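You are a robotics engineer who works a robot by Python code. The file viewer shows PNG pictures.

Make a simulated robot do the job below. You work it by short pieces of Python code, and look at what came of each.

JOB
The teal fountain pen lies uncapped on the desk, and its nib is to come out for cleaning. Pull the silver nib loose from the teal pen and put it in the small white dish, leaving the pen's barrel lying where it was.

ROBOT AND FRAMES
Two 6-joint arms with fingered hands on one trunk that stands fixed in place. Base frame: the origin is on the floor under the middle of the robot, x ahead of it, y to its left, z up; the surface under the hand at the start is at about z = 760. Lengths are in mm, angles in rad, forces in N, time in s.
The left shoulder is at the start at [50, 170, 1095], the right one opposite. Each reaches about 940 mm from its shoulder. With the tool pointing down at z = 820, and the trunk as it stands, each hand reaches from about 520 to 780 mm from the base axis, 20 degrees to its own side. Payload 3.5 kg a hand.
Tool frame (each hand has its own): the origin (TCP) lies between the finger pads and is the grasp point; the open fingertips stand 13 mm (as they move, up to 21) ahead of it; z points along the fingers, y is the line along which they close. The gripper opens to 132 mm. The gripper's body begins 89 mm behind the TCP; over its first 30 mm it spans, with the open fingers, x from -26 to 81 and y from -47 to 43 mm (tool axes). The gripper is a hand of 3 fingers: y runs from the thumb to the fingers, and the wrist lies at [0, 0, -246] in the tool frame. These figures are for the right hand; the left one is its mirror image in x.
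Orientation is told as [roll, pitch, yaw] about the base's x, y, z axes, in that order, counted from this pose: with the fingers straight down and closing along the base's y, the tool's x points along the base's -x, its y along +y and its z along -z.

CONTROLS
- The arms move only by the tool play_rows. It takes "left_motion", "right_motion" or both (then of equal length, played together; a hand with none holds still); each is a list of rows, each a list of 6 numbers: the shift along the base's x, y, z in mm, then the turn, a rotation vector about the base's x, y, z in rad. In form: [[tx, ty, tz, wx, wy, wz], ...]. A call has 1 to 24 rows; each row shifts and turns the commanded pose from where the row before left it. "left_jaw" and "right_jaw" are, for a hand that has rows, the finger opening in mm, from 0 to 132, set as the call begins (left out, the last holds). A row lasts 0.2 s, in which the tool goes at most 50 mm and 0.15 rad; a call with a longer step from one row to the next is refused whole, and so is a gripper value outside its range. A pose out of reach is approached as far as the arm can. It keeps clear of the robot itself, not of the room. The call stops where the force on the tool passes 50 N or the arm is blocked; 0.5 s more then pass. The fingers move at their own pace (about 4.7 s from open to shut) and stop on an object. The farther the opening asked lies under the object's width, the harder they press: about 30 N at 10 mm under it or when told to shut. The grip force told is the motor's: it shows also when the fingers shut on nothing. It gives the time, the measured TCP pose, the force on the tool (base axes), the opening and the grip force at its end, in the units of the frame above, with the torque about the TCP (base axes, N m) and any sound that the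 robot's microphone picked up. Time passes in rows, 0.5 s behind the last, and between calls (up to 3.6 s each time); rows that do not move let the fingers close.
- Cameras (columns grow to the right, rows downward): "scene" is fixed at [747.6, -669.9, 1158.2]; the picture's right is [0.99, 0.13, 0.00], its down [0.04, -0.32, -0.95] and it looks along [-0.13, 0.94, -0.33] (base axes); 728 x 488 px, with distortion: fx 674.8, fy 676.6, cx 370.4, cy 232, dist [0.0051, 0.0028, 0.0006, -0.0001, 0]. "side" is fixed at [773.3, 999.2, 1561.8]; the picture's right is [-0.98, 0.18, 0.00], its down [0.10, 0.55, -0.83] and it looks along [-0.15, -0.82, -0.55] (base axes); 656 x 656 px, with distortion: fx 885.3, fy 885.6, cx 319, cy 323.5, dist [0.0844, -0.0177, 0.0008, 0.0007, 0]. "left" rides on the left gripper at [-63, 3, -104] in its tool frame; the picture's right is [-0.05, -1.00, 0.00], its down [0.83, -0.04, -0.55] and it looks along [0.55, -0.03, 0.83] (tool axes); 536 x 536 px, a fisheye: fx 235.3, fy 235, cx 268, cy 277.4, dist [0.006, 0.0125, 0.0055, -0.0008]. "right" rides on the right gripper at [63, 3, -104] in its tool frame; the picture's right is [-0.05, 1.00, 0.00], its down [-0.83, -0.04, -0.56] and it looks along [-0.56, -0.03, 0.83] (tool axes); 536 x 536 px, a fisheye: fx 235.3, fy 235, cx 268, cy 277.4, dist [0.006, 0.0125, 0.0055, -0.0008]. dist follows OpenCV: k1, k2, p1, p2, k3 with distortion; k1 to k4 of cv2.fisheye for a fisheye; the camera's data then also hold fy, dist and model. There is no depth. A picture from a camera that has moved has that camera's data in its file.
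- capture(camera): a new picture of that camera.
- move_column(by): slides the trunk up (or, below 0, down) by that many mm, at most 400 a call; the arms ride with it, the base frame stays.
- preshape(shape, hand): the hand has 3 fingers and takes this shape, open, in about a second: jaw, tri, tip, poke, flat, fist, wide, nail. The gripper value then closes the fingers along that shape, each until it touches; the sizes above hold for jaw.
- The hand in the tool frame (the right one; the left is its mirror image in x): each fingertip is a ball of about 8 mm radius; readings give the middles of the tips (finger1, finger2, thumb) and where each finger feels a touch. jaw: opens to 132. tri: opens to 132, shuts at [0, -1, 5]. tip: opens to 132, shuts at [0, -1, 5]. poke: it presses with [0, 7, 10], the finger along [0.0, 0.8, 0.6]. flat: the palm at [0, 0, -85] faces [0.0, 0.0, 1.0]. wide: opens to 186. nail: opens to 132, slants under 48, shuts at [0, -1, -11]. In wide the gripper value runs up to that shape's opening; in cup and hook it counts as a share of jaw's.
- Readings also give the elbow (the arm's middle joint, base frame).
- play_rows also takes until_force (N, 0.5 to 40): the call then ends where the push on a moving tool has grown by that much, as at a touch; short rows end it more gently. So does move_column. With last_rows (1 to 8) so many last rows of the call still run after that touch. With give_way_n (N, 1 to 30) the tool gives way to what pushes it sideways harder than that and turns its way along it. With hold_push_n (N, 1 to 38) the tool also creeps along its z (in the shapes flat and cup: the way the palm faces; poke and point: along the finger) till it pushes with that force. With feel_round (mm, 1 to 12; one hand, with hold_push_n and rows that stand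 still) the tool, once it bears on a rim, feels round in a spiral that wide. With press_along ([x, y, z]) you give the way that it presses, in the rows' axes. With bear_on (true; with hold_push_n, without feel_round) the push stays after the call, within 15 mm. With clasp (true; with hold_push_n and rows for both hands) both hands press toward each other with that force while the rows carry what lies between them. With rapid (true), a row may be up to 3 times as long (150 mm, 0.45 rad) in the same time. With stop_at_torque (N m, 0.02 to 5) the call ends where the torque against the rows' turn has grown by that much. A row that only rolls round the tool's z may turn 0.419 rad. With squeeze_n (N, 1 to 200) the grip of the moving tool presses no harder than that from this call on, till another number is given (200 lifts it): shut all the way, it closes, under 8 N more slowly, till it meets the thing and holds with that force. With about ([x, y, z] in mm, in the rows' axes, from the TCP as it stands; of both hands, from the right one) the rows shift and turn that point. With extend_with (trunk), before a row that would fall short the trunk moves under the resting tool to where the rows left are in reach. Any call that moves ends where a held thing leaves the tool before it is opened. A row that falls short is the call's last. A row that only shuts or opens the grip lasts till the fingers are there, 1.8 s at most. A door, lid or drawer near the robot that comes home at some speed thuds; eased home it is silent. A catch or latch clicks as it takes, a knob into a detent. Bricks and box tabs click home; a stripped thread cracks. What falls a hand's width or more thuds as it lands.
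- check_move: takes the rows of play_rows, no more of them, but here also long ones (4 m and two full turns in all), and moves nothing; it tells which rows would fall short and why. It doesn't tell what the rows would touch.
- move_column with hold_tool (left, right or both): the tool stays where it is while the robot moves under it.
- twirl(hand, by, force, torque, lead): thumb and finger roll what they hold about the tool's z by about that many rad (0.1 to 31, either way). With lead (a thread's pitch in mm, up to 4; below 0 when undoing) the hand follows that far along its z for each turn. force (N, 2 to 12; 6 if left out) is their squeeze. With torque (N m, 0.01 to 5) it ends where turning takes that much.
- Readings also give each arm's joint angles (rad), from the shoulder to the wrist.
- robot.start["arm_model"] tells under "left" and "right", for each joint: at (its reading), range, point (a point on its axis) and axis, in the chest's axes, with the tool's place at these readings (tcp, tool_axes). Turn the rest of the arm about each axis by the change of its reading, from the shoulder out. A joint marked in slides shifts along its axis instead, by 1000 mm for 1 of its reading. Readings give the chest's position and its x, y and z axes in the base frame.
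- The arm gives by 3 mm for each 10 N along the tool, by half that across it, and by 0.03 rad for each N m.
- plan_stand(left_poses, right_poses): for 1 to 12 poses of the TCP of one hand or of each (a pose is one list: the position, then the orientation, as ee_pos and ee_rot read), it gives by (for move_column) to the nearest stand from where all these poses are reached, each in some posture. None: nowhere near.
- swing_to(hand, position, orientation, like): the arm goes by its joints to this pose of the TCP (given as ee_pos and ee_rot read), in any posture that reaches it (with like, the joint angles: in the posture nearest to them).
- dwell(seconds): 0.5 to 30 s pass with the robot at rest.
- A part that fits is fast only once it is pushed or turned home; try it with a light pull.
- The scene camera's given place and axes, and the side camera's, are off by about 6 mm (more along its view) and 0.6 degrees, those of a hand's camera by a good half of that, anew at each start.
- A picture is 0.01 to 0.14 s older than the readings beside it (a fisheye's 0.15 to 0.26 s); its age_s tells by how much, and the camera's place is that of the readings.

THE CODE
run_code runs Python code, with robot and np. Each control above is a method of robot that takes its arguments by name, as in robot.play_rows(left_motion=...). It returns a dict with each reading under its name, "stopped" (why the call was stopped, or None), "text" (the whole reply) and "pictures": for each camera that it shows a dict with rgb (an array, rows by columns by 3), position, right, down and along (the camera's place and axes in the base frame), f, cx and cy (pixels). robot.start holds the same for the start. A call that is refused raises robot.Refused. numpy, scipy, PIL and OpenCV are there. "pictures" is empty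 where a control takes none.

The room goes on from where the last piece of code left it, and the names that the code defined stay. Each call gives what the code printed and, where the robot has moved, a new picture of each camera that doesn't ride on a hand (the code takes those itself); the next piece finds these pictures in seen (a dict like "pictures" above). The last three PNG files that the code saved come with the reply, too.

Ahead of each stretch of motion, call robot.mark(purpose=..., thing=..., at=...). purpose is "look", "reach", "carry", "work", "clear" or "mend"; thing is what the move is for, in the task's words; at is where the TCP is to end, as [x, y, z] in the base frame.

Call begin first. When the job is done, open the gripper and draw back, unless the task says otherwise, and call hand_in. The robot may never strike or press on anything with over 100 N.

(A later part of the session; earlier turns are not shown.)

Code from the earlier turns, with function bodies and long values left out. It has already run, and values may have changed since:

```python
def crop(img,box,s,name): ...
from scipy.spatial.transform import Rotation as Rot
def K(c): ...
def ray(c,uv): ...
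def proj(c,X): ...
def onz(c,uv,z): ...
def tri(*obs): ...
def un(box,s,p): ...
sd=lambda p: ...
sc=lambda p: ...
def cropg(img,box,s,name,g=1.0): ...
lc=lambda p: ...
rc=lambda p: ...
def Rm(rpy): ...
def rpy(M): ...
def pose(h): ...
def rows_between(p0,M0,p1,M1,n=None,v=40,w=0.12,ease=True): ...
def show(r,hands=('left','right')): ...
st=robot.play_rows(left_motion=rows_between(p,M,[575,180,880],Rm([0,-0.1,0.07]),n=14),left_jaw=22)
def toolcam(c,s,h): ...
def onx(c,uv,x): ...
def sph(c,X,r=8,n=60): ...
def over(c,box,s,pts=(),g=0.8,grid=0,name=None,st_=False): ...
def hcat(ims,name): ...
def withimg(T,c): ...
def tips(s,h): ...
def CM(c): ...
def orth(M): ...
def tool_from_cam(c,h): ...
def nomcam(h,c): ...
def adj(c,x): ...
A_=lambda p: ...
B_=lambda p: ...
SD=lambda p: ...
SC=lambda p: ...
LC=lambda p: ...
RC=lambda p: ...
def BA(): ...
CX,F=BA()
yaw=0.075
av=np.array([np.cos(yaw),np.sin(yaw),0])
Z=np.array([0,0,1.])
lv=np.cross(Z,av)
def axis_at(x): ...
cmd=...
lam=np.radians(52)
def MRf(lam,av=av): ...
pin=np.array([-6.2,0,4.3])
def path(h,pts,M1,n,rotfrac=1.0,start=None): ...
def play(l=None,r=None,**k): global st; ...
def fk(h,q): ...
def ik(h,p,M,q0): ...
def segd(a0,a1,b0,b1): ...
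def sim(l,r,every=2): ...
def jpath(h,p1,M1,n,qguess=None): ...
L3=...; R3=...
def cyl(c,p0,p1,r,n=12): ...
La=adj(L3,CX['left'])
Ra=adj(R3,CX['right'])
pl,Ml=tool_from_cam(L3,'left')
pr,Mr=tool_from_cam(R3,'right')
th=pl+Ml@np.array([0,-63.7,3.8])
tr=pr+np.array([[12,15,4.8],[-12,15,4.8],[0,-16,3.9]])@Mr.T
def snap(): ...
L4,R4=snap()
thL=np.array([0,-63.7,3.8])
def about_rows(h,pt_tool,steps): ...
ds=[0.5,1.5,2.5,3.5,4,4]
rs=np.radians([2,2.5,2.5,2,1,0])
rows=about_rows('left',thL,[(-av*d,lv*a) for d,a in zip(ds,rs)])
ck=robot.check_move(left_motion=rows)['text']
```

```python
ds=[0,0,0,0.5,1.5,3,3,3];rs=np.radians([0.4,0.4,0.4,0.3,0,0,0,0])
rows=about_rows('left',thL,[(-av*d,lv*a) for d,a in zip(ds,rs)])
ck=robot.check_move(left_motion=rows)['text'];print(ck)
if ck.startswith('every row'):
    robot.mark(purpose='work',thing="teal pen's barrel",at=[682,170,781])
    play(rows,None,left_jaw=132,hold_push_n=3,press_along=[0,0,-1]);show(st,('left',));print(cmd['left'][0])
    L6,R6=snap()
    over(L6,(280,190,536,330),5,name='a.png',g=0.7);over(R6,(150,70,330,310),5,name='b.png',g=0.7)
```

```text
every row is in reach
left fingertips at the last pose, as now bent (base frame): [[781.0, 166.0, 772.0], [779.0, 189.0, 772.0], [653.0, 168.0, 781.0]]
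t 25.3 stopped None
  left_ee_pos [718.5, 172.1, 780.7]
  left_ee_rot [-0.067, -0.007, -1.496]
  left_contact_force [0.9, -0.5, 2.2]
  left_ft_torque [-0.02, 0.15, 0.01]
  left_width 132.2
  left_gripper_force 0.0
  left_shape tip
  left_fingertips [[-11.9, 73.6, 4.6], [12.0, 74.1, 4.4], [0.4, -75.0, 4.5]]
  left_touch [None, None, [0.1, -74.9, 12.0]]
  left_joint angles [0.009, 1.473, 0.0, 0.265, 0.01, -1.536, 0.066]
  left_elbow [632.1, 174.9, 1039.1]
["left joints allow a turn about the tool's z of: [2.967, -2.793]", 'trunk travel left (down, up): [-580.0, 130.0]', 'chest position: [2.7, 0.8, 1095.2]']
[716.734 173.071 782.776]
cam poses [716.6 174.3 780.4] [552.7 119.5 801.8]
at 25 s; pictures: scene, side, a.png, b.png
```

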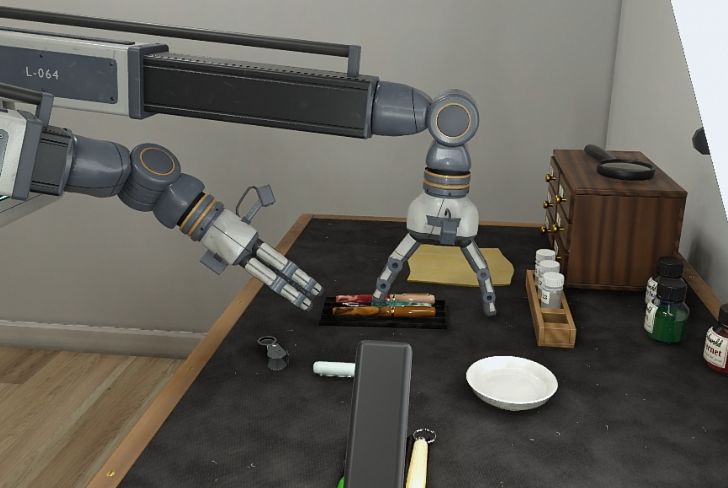

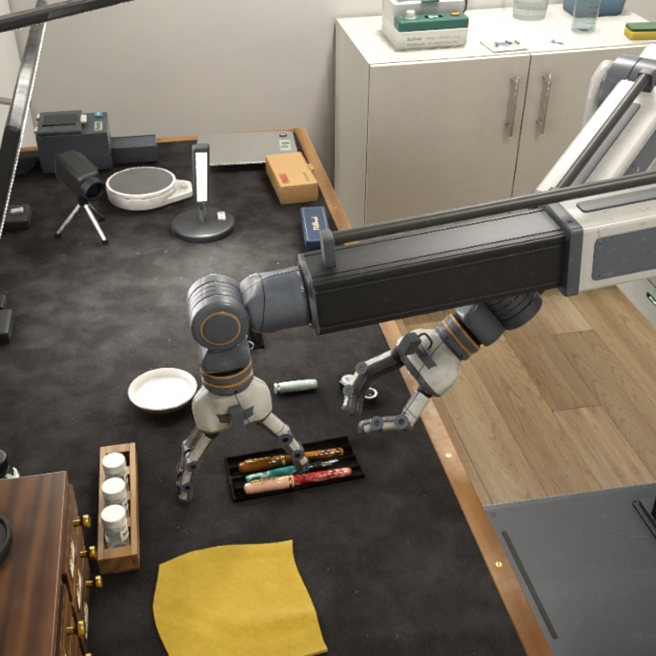

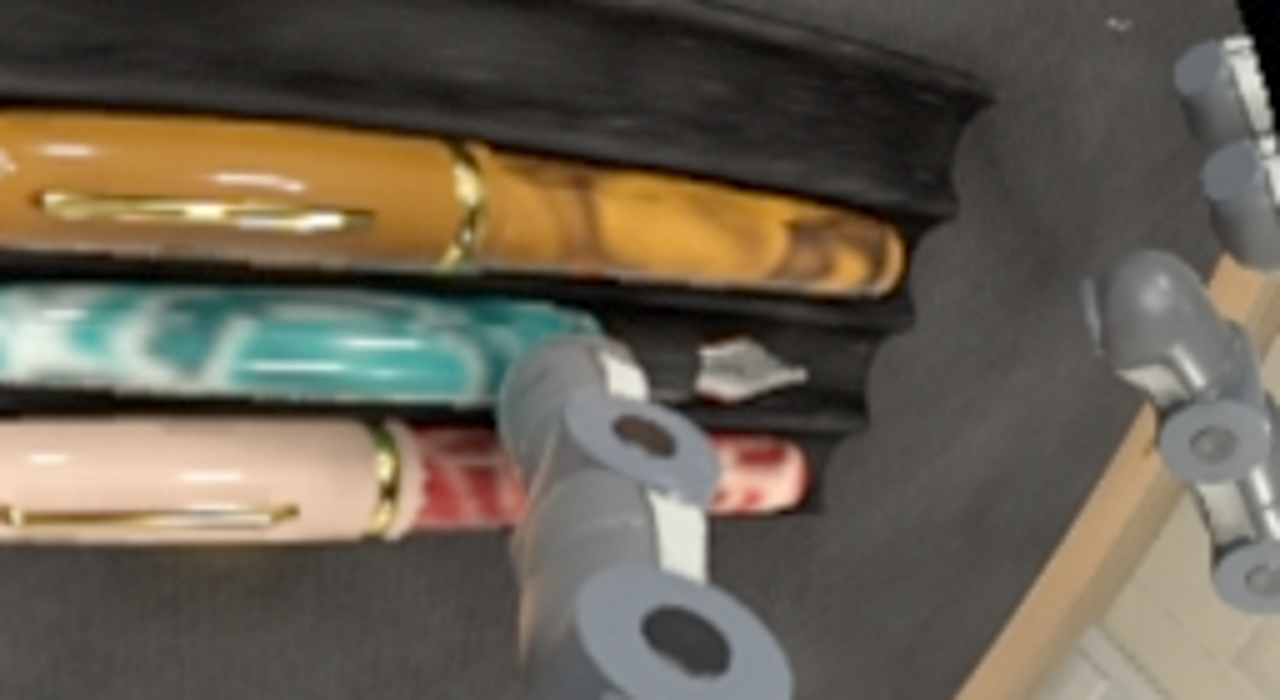

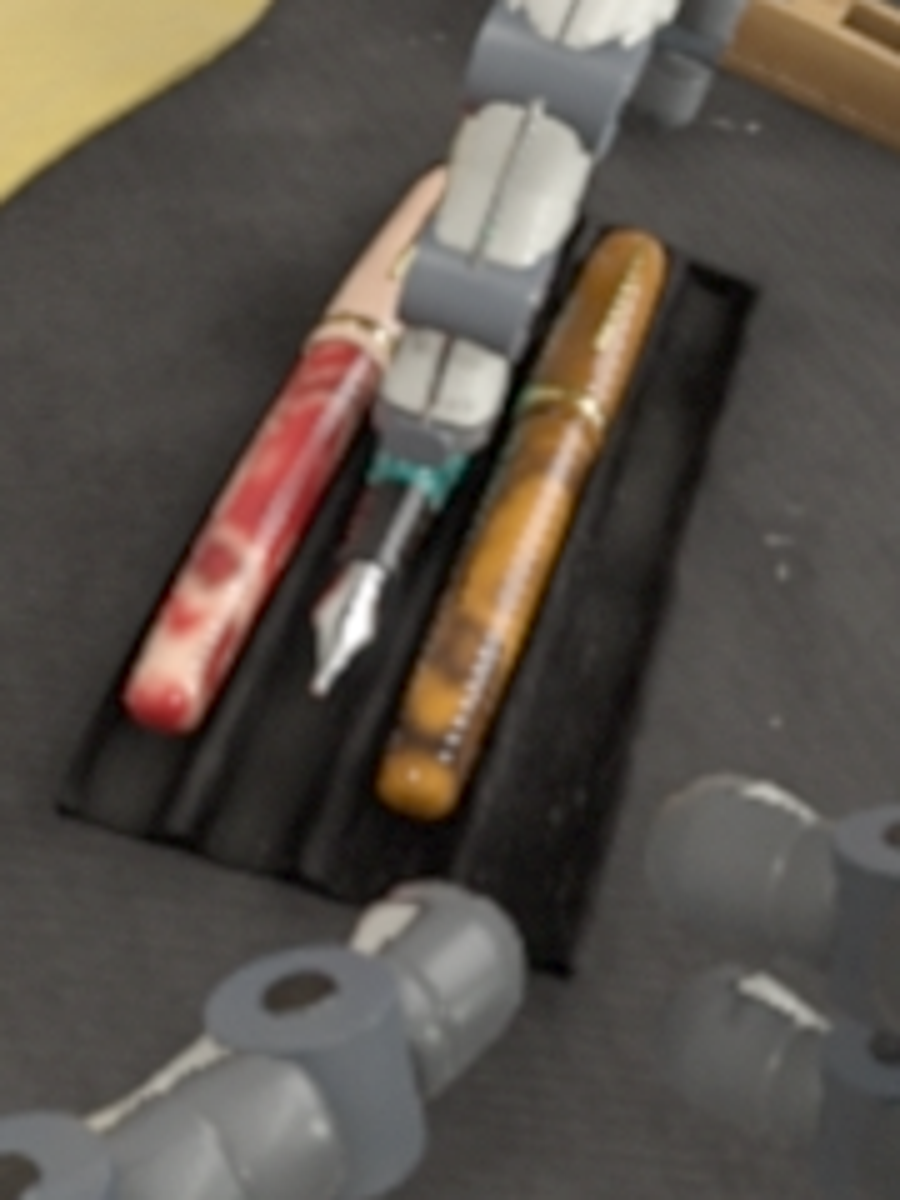

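```python
def avgcap(cam,n=8):
    cs=[robot.capture(camera=cam)['pictures'][cam] for _ in range(n)];c=dict(cs[-1]);c['rgb']=np.mean([x['rgb'].astype(float) for x in cs],0);return c
R6=avgcap('right');L6=avgcap('left');S6=avgcap('scene')
def dark(c,box,s,name=None,hi=110,pts=()):
    d=dict(c);d['rgb']=np.clip(c['rgb']/hi,0,1)*255;return over(d,box,s,pts,g=0.7,name=name)
dark(R6,(150,190,280,275),9,'a.png')
dark(L6,(220,160,320,310),7,'b.png')
dark(S6,(310,285,460,335),9,'c.png',hi=70)
```

```text
at 25 s; pictures: a.png, b.png, c.png
```

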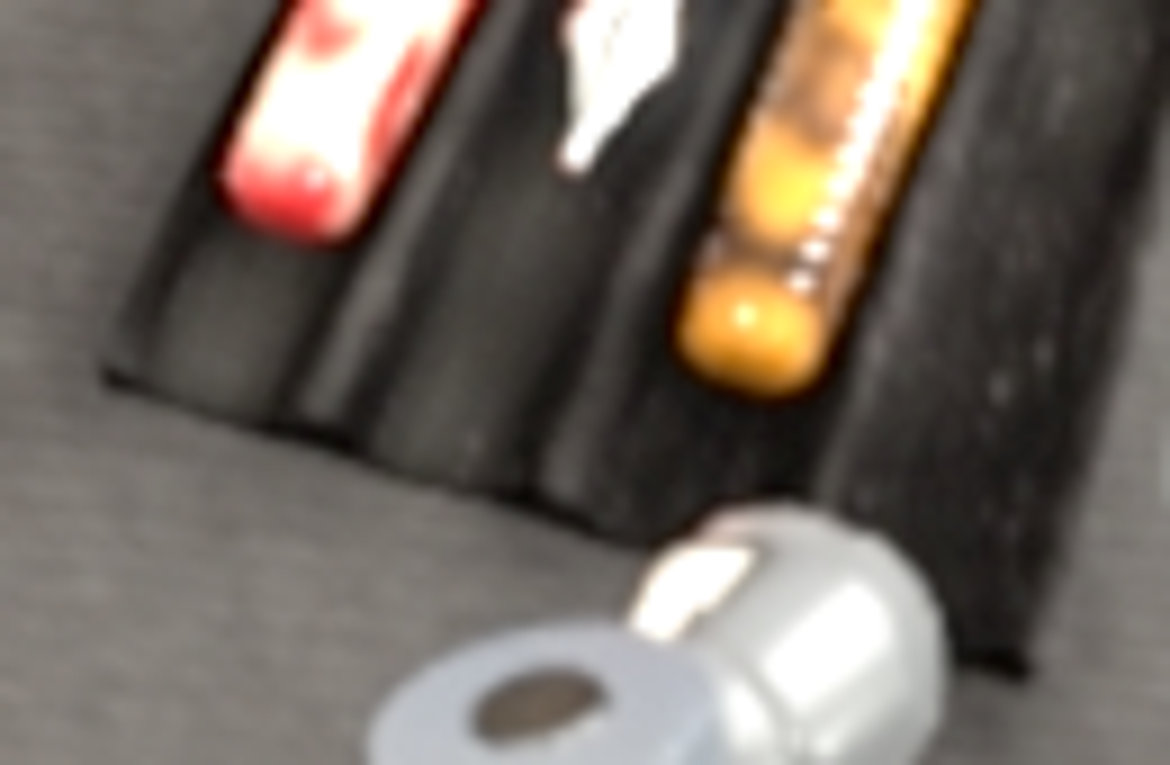

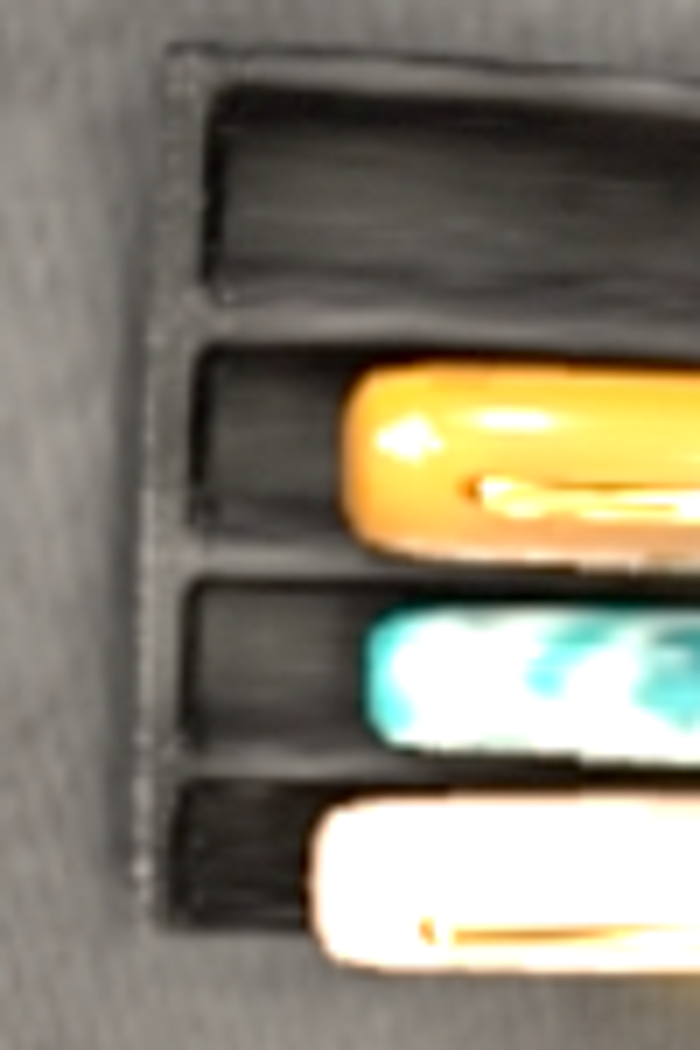

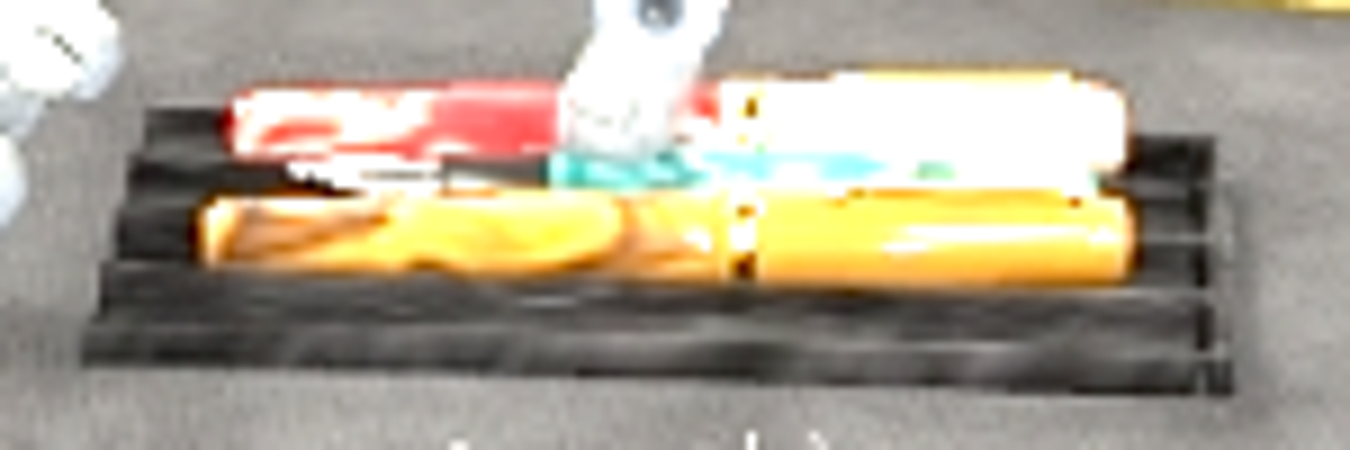

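```python
cmd['left'][0][2]=780.4
th0=cmd['left'][0]+cmd['left'][1]@np.array([0,-75,3.9]);print(th0)
def tline(x,z): p=th0+av*(x-th0[0])/av[0];p[2]=z;return p
def MLf(deg): return Rot.from_rotvec(lv*-np.radians(deg)).as_matrix()@Rm([0,0,yaw-np.pi/2])
def thT(w): return np.array([0,-(w/2+8.8),3.8])
c=adj(L6,CX['left']);print('tail',onz(c,un((220,160),7,(365,675)),767.3),'wall',onz(c,un((220,160),7,(180,665)),766))
c=adj(L3,CX['left']);print('rack',onz(c,(149,112),760),onz(c,(151,220),760))
M1=MLf(8);p1=tline(726.5,783)-M1@thT(80)
rows=path('left',[cmd['left'][0]+[2,0,9],cmd['left'][0]+av*25+Z*19,p1-av*8+Z*6,p1],M1,12)
print(np.cumsum(np.array(rows)[:,:3],0)+cmd['left'][0])
ck=robot.check_move(left_motion=rows+[[0,0,-8,0,0,0]])['text'];print(ck)
if ck.startswith('every row'):
    robot.mark(purpose='mend',thing="teal pen's barrel",at=[float(x) for x in (p1-Z*7.5).round()])
    play(rows,None,left_jaw=80);show(st,('left',));print(cmd['left'][0])
    L7,R7=snap();c=adj(L7,CX['left'])
    over(c,(280,190,536,330),5,[(sph(c,tline(726.5,775.5),8.7,30),'red'),(proj(c,np.array([tline(x,767.3) for x in range(640,735,5)])),'yellow')],name='a.png',g=0.7);over(R7,(150,50,330,290),5,name='b.png',g=0.7)
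```

```text
[641.847 167.444 781.086]
tail [714.461 174.486 767.3  ] wall [729.412 175.633 766.   ]
rack [847.353  96.132 760.   ] [847.541 182.537 760.   ]
[[717.071 173.045 783.179]
 [718.259 173.049 788.321]
 [721.784 173.282 793.098]
 [727.434 173.744 796.126]
 [734.389 174.337 798.028]
 [741.823 174.958 799.429]
 [749.045 175.526 800.726]
 [755.854 176.035 801.457]
 [762.163 176.494 800.96 ]
 [767.892 176.914 798.585]
 [772.108 177.231 795.364]
 [774.162 177.387 793.555]]
every row is in reach
left fingertips at the last pose, as now bent (base frame): [[849.0, 171.0, 790.0], [848.0, 195.0, 790.0], [701.0, 172.0, 770.0]]
t 28.2 stopped None
  left_ee_pos [774.3, 176.0, 792.2]
  left_ee_rot [0.138, -0.004, -1.494]
  left_contact_force [0.4, -0.4, 0.1]
  left_ft_torque [0.01, 0.0, 0.0]
  left_width 78.7
  left_gripper_force 0.2
  left_shape tip
  left_fingertips [[-12.0, 48.6, 5.2], [11.8, 48.1, 4.5], [0.4, -48.8, 3.9]]
  left_joint angles [0.005, 1.489, 0.0, 0.272, -0.007, -1.349, 0.072]
  left_elbow [641.1, 172.9, 1048.0]
["left joints allow a turn about the tool's z of: [2.967, -2.793]", 'trunk travel left (down, up): [-580.0, 130.0]', 'chest position: [2.9, 0.9, 1095.2]']
[774.162 177.387 793.555]
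cam poses [775.4 176.6 791.2] [552.8 119.5 801.8]
at 28 s; pictures: scene, side, a.png, b.png
```

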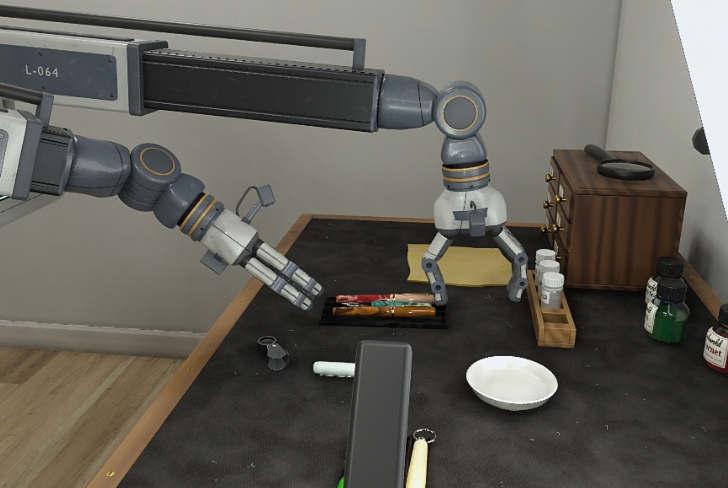

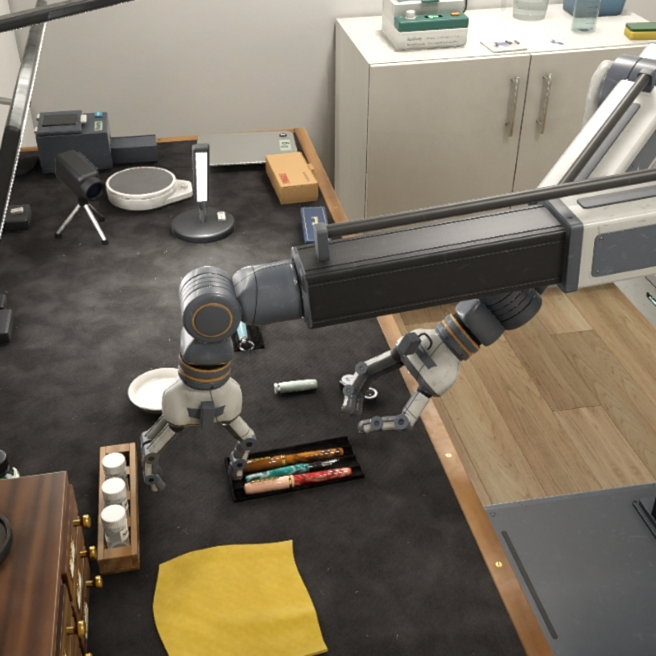

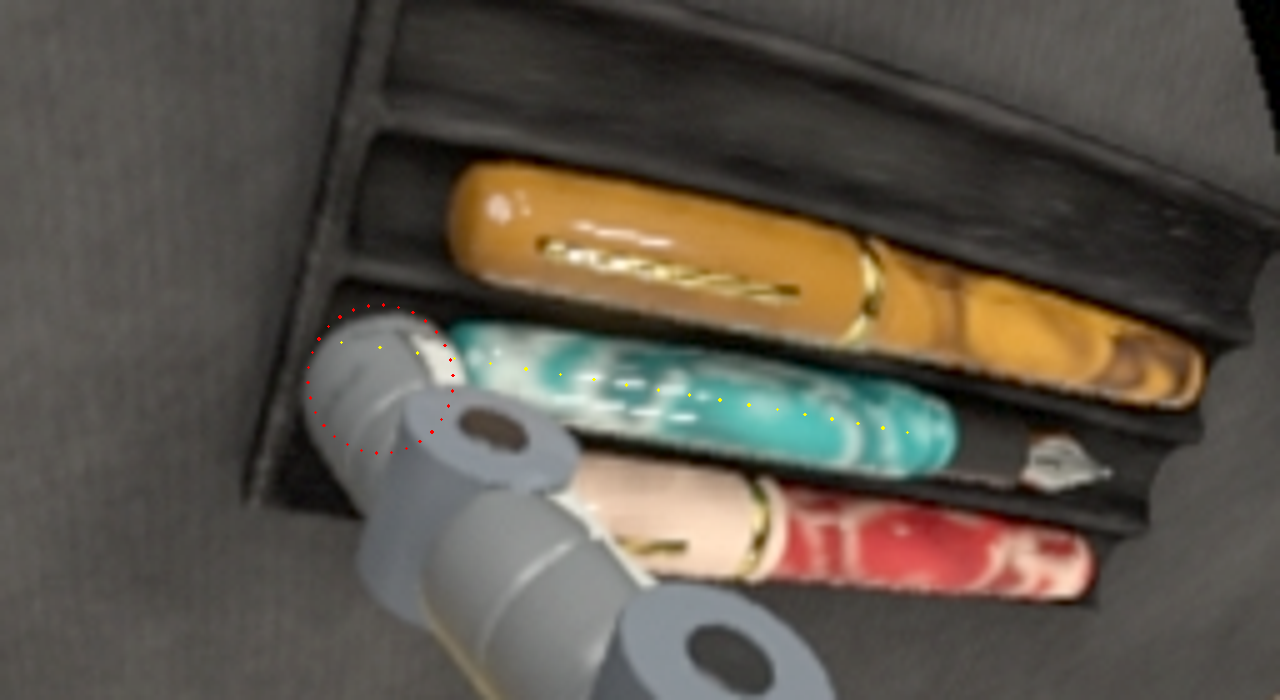

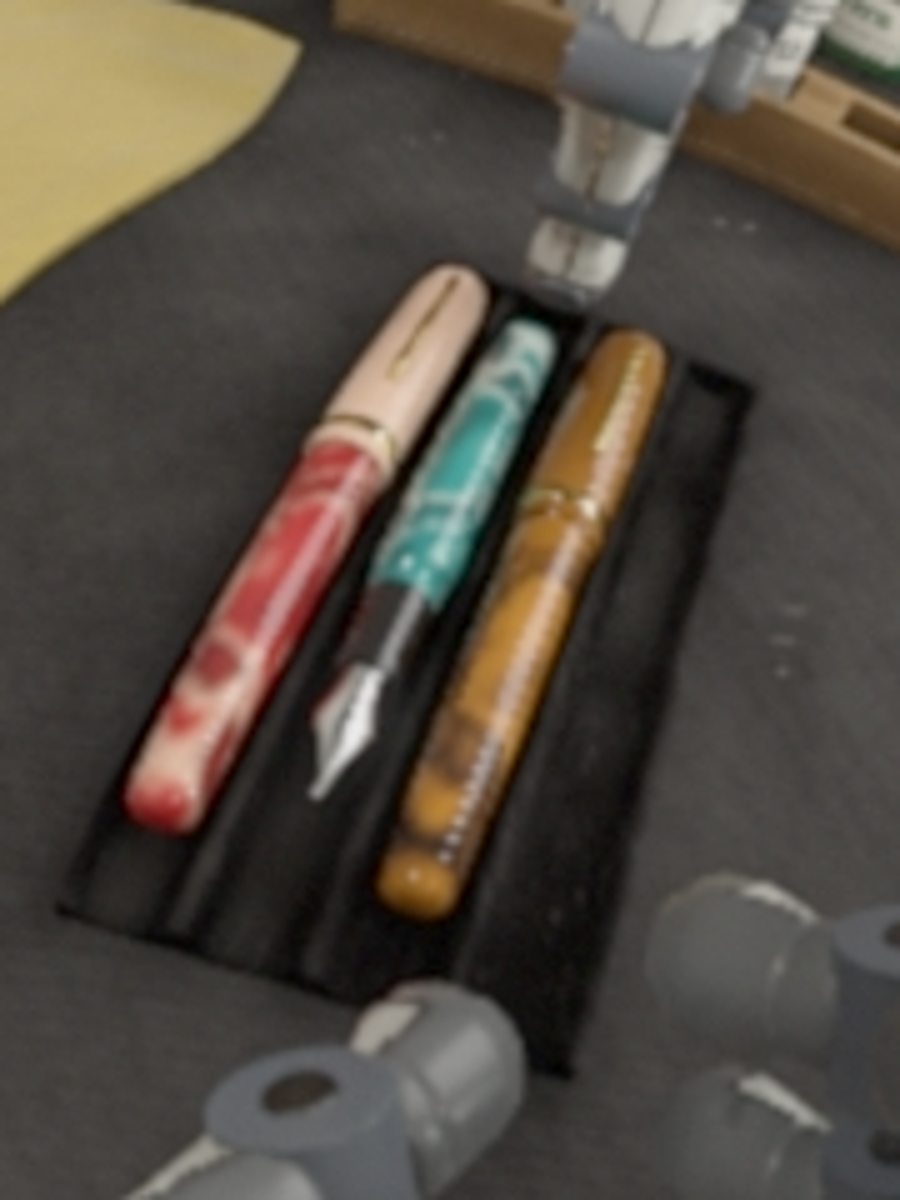

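```python
cmd['left'][0]=np.array([774.6,176.7,792.0])
def row(d): return [float(x) for x in d]+[0.,0.,0.]
rows=[row([0,0.4,-2]),row(-av*1+[0,0.4,-2.5]),row(-av*2+[0,0.1,-1.4]),row(-av*2.5),row(-av*3)]+[row(-av*4.2)]*10+[row(-av*3),row(-av*1.5)]
robot.mark(purpose='work',thing="teal pen's barrel",at=[720,173,786])
play(rows,None,until_force=6);show(st,('left',));print(cmd['left'][0])
L8,R8=snap()
over(L8,(280,190,536,330),5,name='a.png',g=0.7);over(R8,(130,80,330,320),5,name='b.png',g=0.7)
```

```text
t 31.9 stopped None
  left_ee_pos [719.3, 173.1, 788.0]
  left_ee_rot [0.14, -0.004, -1.494]
  left_contact_force [-0.3, 0.0, -0.3]
  left_ft_torque [0.02, 0.02, 0.01]
  left_width 78.6
  left_gripper_force 0.0
  left_shape tip
  left_fingertips [[-12.0, 48.6, 5.2], [11.8, 48.1, 4.5], [0.4, -48.8, 3.9]]
  left_joint angles [0.003, 1.473, 0.0, 0.218, -0.007, -1.333, 0.075]
  left_elbow [583.1, 169.6, 1045.2]
["left joints allow a turn about the tool's z of: [2.967, -2.793]", 'trunk travel left (down, up): [-580.0, 130.0]', 'chest position: [2.8, 0.9, 1095.2]']
[719.755 173.479 786.1  ]
cam poses [719.3 175.2 786.8] [552.8 119.5 801.8]
at 32 s; pictures: scene, side, a.png, b.png
```

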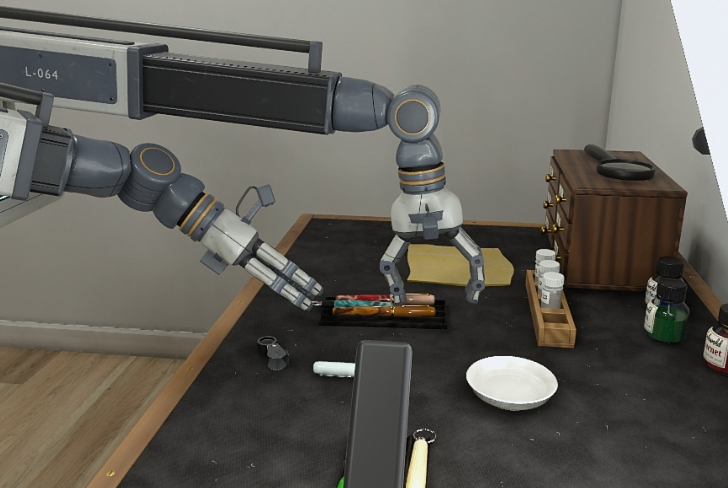

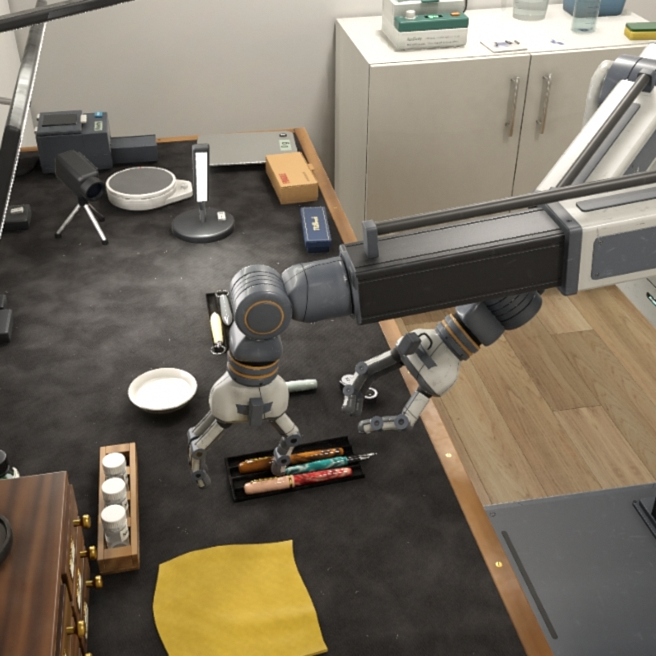

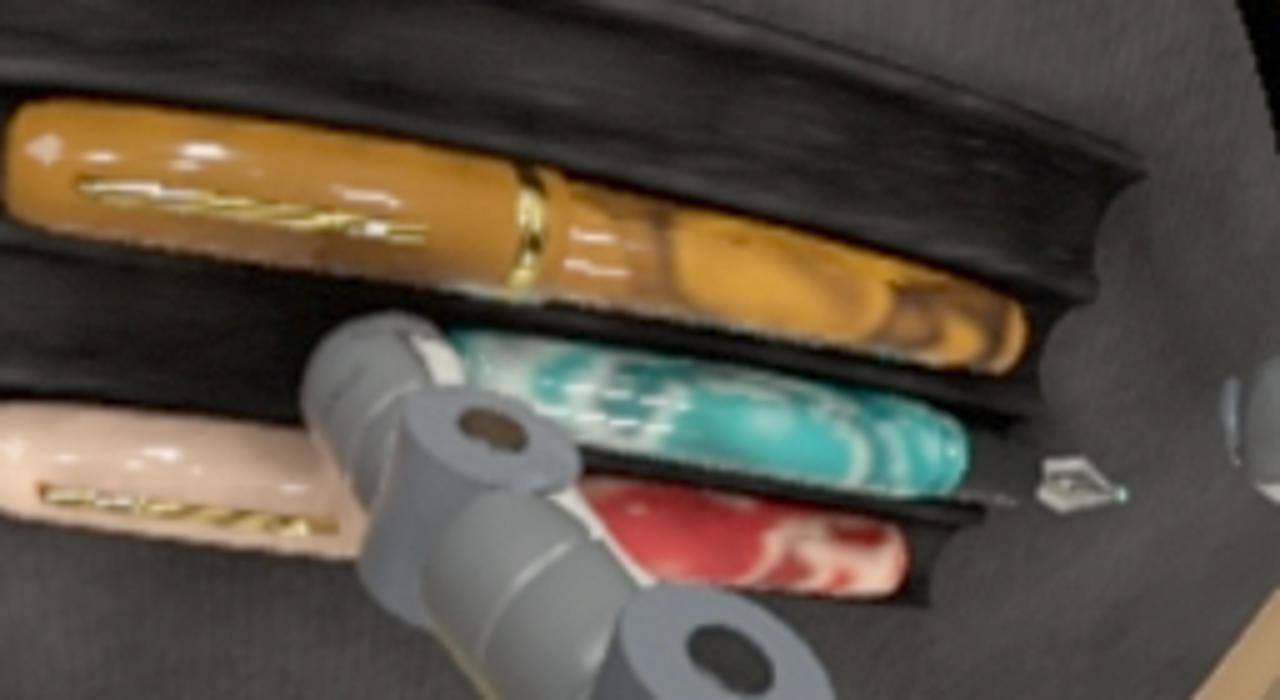

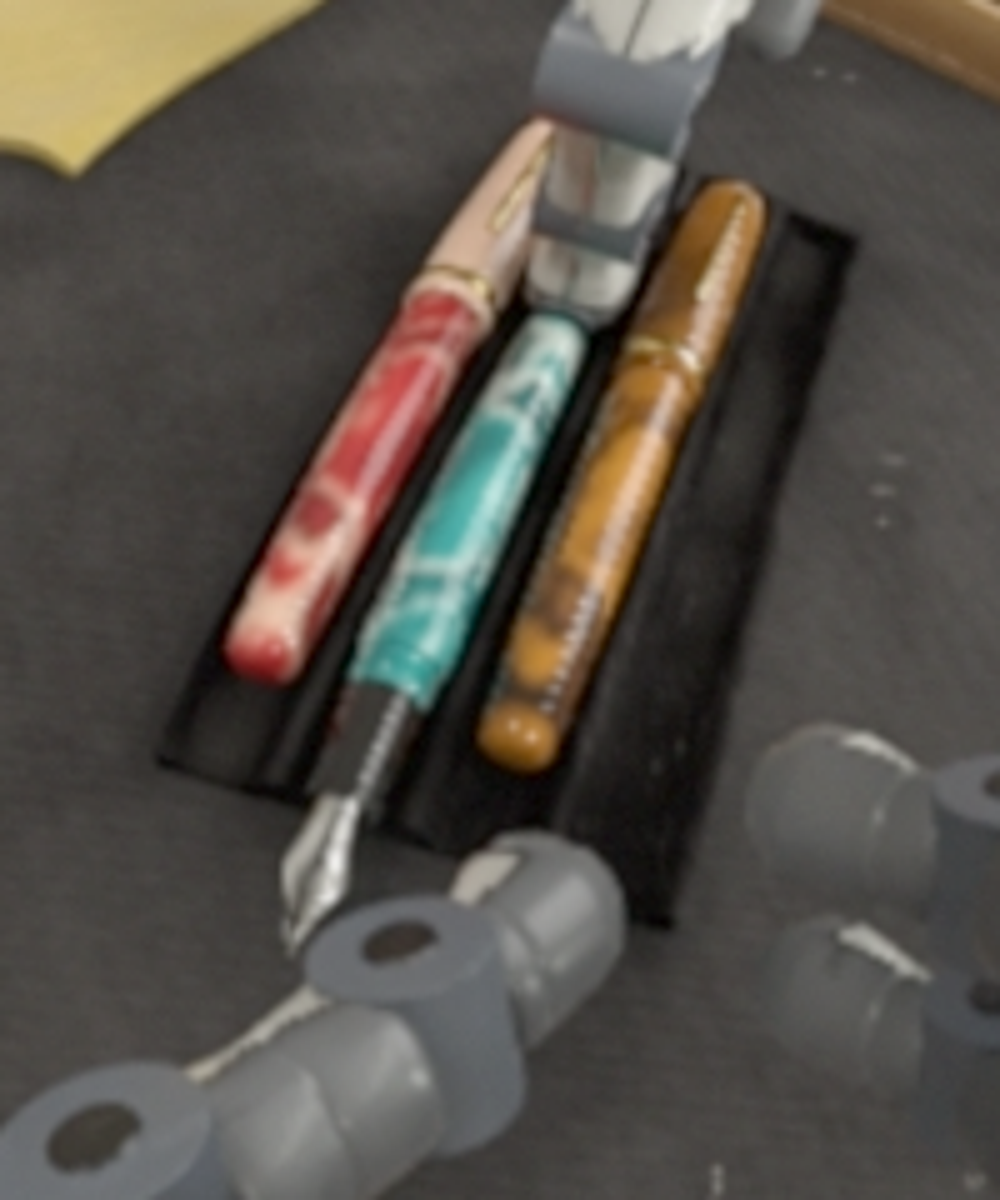

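```python
c=adj(R8,CX['right']);cl=adj(L8,CX['left'])
for n,a,b in[('base',(340,797),(1042,478)),('sh+y',(280,878),(1062,513)),('sh-y',(346,893),(1085,457)),('tip',(291,952),(1127,495))]:
    print(n,tri((c,un((130,80),5,a)),(cl,un((280,190),5,b))),onz(c,un((130,80),5,a),768.5))
cmd['left'][0]=np.array([719.5,173.7,786.7]);cmd['right'][0]=np.array([552.7,118.6,802.1])
MR=Rot.from_rotvec(av*np.radians(2)).as_matrix()@MRf(lam)
pinch=axis_at(554.5);pinch[2]=770.3
pRp=pinch-MR@pin;pRw=pRp+Z*13-av*5
MH=MLf(-3);thH=tline(624,786)+lv*0.3;pH=thH-MH@thT(132)
lr=path('left',[cmd['left'][0]+[1,0,6],cmd['left'][0]-av*4+Z*10,pH+av*6+Z*5,pH],MH,9)
rr=path('right',[[548,150,797],pRw],MR,9)
p,M=cmd['left']
for w in lr: p=p+w[:3];M=Rot.from_rotvec(w[3:]).as_matrix()@M;print(p+M@thT(80))
sim(lr,rr)
ck=robot.check_move(left_motion=lr,right_motion=rr)['text'];print(ck)
```

```text
base (array([563.8, 162.5, 773.2]), [0.2, 0.2]) [565.877 163.592 768.5  ]
sh+y (array([551.7, 166.7, 770.7]), [1.1, 1.1]) [552.24  166.099 768.5  ]
sh-y (array([553.4, 157.7, 770.1]), [0.6, 0.6]) [553.77  157.331 768.5  ]
tip (array([542.5, 160.4, 773.2]), [0.5, 0.5]) [543.694 160.686 768.5  ]
[672.402 170.127 778.451]
[672.706 170.109 782.915]
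[669.995 169.945 787.721]
[665.557 169.651 790.249]
[661.376 169.298 789.989]
[657.529 168.944 788.243]
[653.948 168.643 786.398]
[651.213 168.442 785.198]
[649.869 168.348 784.639]
1 L [ 0.22 -1.37  0.07] R [551. 126. 802.] [-0.739  1.239  0.018 -0.901 -0.657  2.365] gap 130.0
3 L [ 0.23 -1.43  0.07] R [549. 139. 800.] [-0.769  1.242  0.026 -0.914 -0.689  2.382] gap 128.0
5 L [ 0.24 -1.48  0.07] R [548. 151. 796.] [-0.795  1.242  0.037 -0.928 -0.716  2.396] gap 124.0
7 L [ 0.24 -1.52  0.07] R [549. 162. 791.] [-0.813  1.238  0.047 -0.94  -0.736  2.409] gap 122.0
every row is in reach
left fingertips at the last pose, as now bent (base frame): [[747.0, 164.0, 779.0], [746.0, 188.0, 779.0], [650.0, 169.0, 785.0]]
right fingertips at the last pose, as now bent (base frame): [[565.0, 157.0, 801.0], [552.0, 145.0, 785.0], [547.0, 178.0, 782.0]]
at 32 s; pictures: scene, side
```

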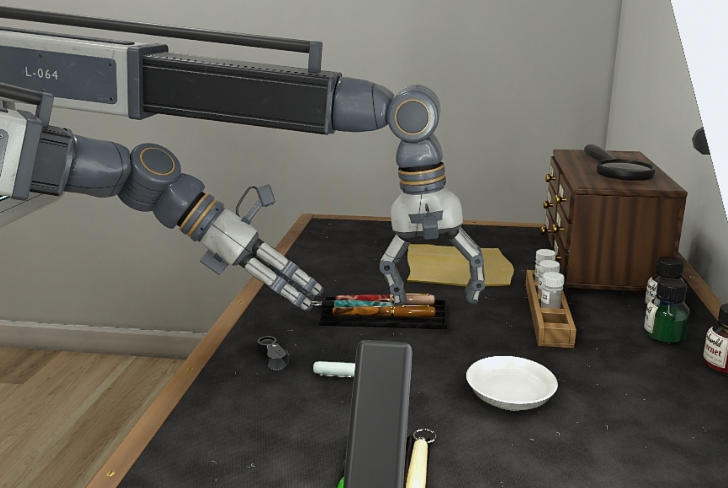

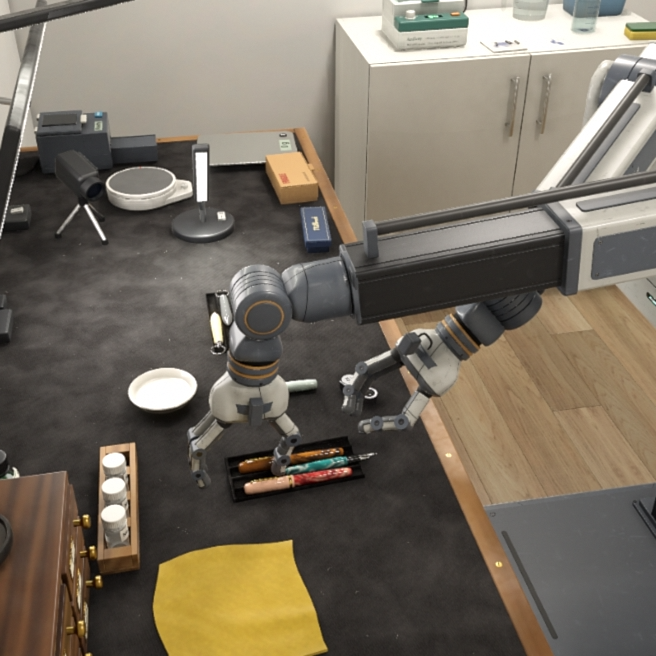

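```python
thH=tline(624,787)+lv*0.3;pH=thH-MH@thT(132)
lr=path('left',[cmd['left'][0]+av*4.5+Z*5,cmd['left'][0]+av*2+Z*11,pH+av*6+Z*5,pH],MH,10)
rr=path('right',[[548,150,797],pRw],MR,10)
robot.mark(purpose='reach',thing="silver nib",at=[float(x) for x in pRp.round()])
play(lr,rr,left_jaw=132);show(st);print(cmd['left'][0],cmd['right'][0])
L9,R9=snap()
over(L9,(280,190,536,330),5,name='a.png',g=0.7);over(R9,(190,130,390,340),5,name='b.png',g=0.7)
```

```text
t 34.9 stopped None
  left_ee_pos [698.7, 172.8, 787.1]
  left_ee_rot [-0.053, -0.004, -1.492]
  left_contact_force [-0.4, 0.2, 0.0]
  left_ft_torque [0.02, -0.01, 0.0]
  left_width 131.0
  left_gripper_force 0.1
  left_shape tip
  left_fingertips [[-12.3, 73.1, 5.3], [12.8, 73.3, 5.5], [-0.5, -74.6, 3.2]]
  left_joint angles [0.007, 1.48, 0.0, 0.244, 0.007, -1.531, 0.07]
  left_elbow [610.6, 173.0, 1043.8]
  right_ee_pos [548.8, 163.2, 791.2]
  right_ee_rot [0.543, 0.761, -2.382]
  right_contact_force [-0.4, 0.5, 0.0]
  right_ft_torque [-0.01, -0.01, 0.01]
  right_width 14.8
  right_gripper_force 0.0
  right_shape tip
  right_fingertips [[12.1, 14.6, 5.0], [-12.0, 15.3, 4.5], [-0.3, -16.1, 4.2]]
  right_joint angles [-0.819, 1.244, 0.0, 0.051, -0.935, -0.756, 2.4]
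  right_elbow [290.2, 88.3, 977.0]
["left joints allow a turn about the tool's z of: [2.967, -2.793]", "right joints allow a turn about the tool's z of: [0.524, -5.411]", 'trunk travel left (down, up): [-580.0, 130.0]', 'chest position: [2.8, 1.0, 1095.2]']
[698.663 172.014 786.88 ] [549.353 164.055 790.263]
cam poses [699.1 173.2 786.9] [549.4 163.5 791. ]
at 35 s; pictures: scene, side, a.png, b.png
```

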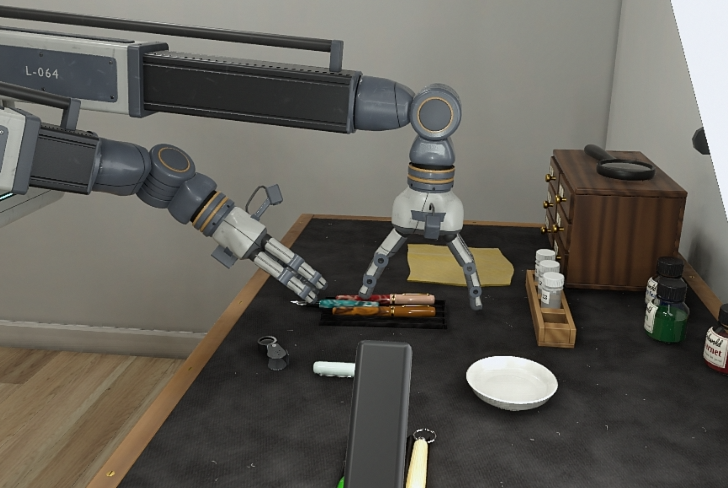

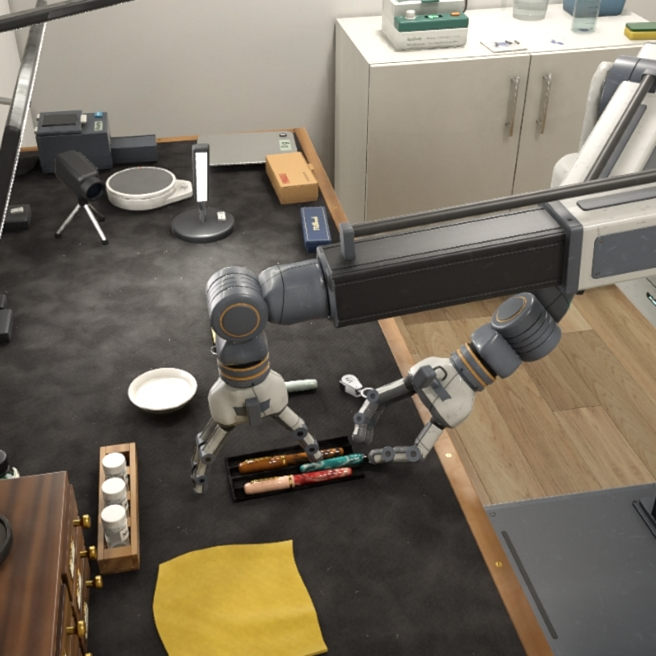

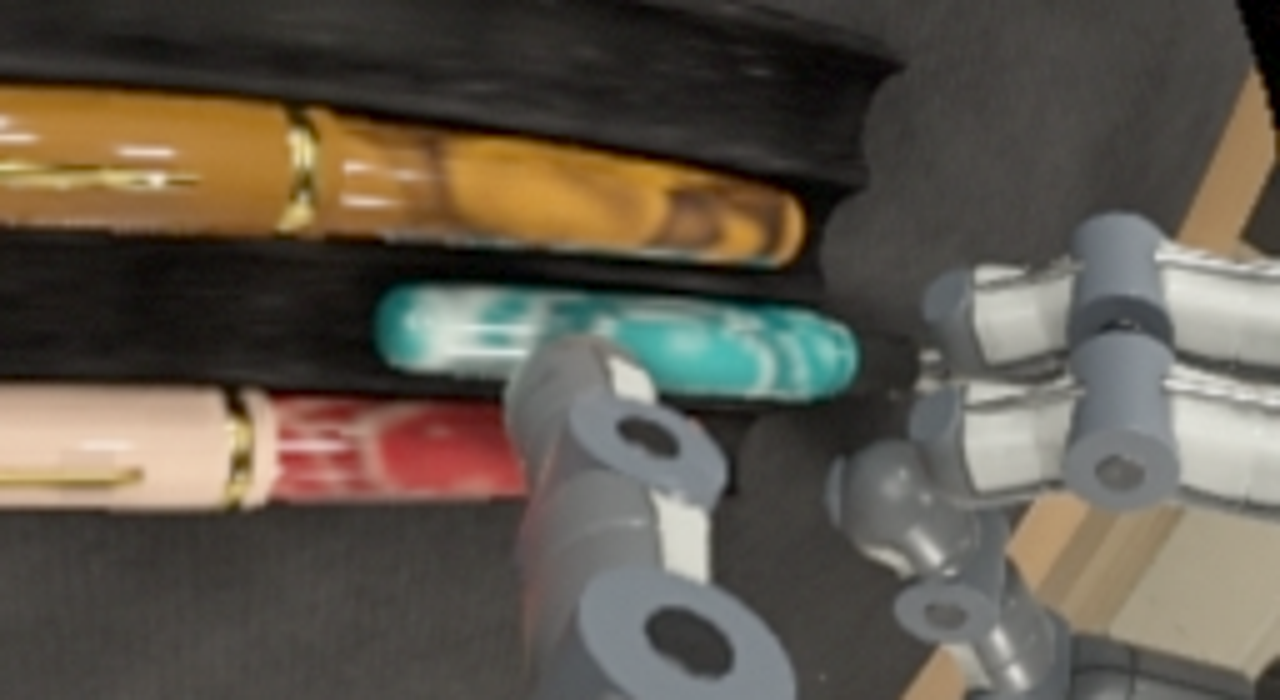

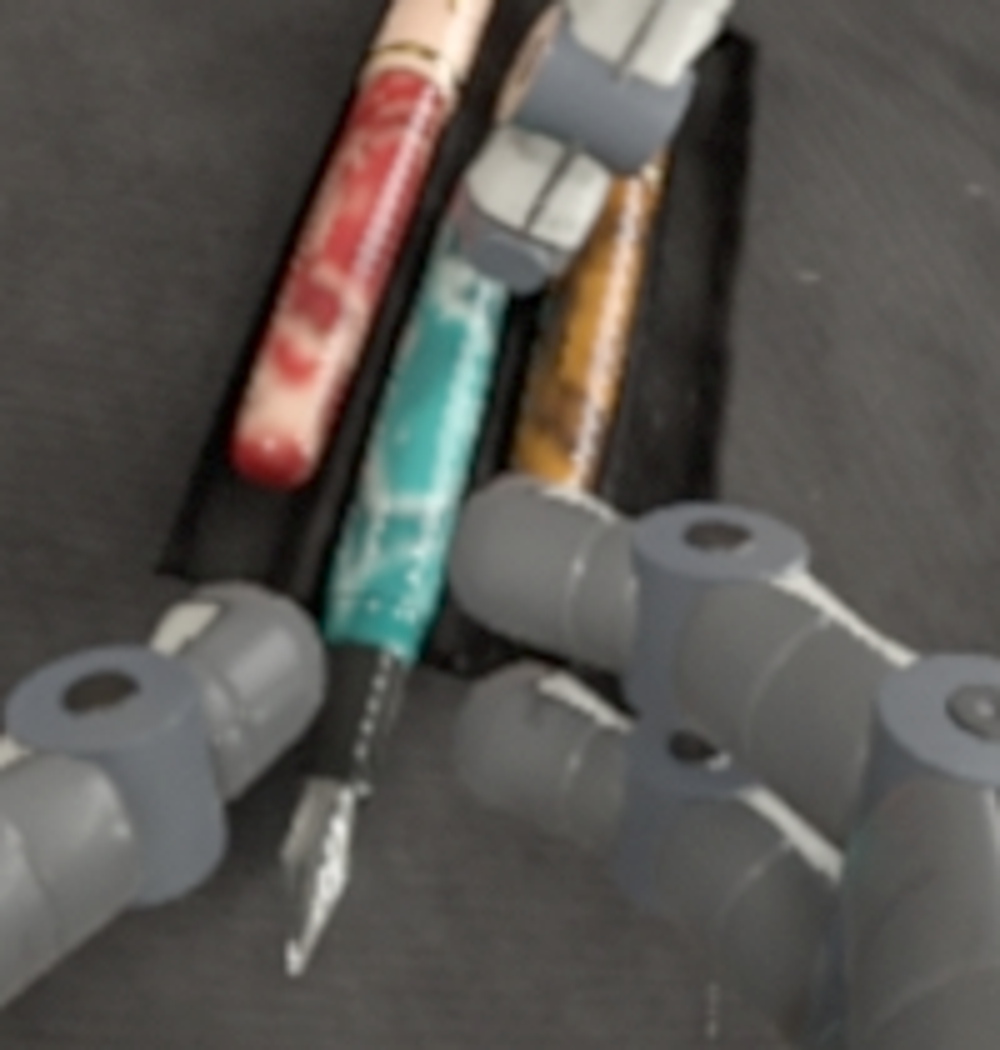

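```python
R9=avgcap('right');S9=avgcap('scene')
c=adj(R9,CX['right']);cs=adj(S9,CX['scene'])
def ax2(x,z=767.3): p=axis_at(x);p[2]=z;return p
over(c,(225,240,300,335),11,[(proj(c,np.array([ax2(x) for x in range(520,570,5)])),'yellow')],name='a.png',g=0.6)
over(cs,(280,280,345,320),16,[(proj(cs,np.array([ax2(x) for x in range(520,570,5)])),'yellow')],name='b.png',g=0.6)
pl,Ml=tool_from_cam(L9,'left')
over(c,(230,130,340,280),7,[(cyl(c,ax2(570),ax2(620),6.6),'yellow'),(sph(c,pl+Ml@thT(132),8.7,30),'red')],name='c.png',g=0.7)
for n,a,z in[('base',(332,783),770),('sh+y',(280,856),768.5),('sh-y',(348,876),768.5),('tip',(293,974),770),('barrel front',(370,645),772)]: print(n,onz(c,un((190,130),5,a),z))
```

```text
base [543.589 160.783 770.   ]
sh+y [533.253 163.528 768.5  ]
sh-y [534.049 154.947 768.5  ]
tip [520.432 157.854 770.   ]
barrel front [561.269 162.359 772.   ]
at 35 s; pictures: a.png, b.png, c.png
```

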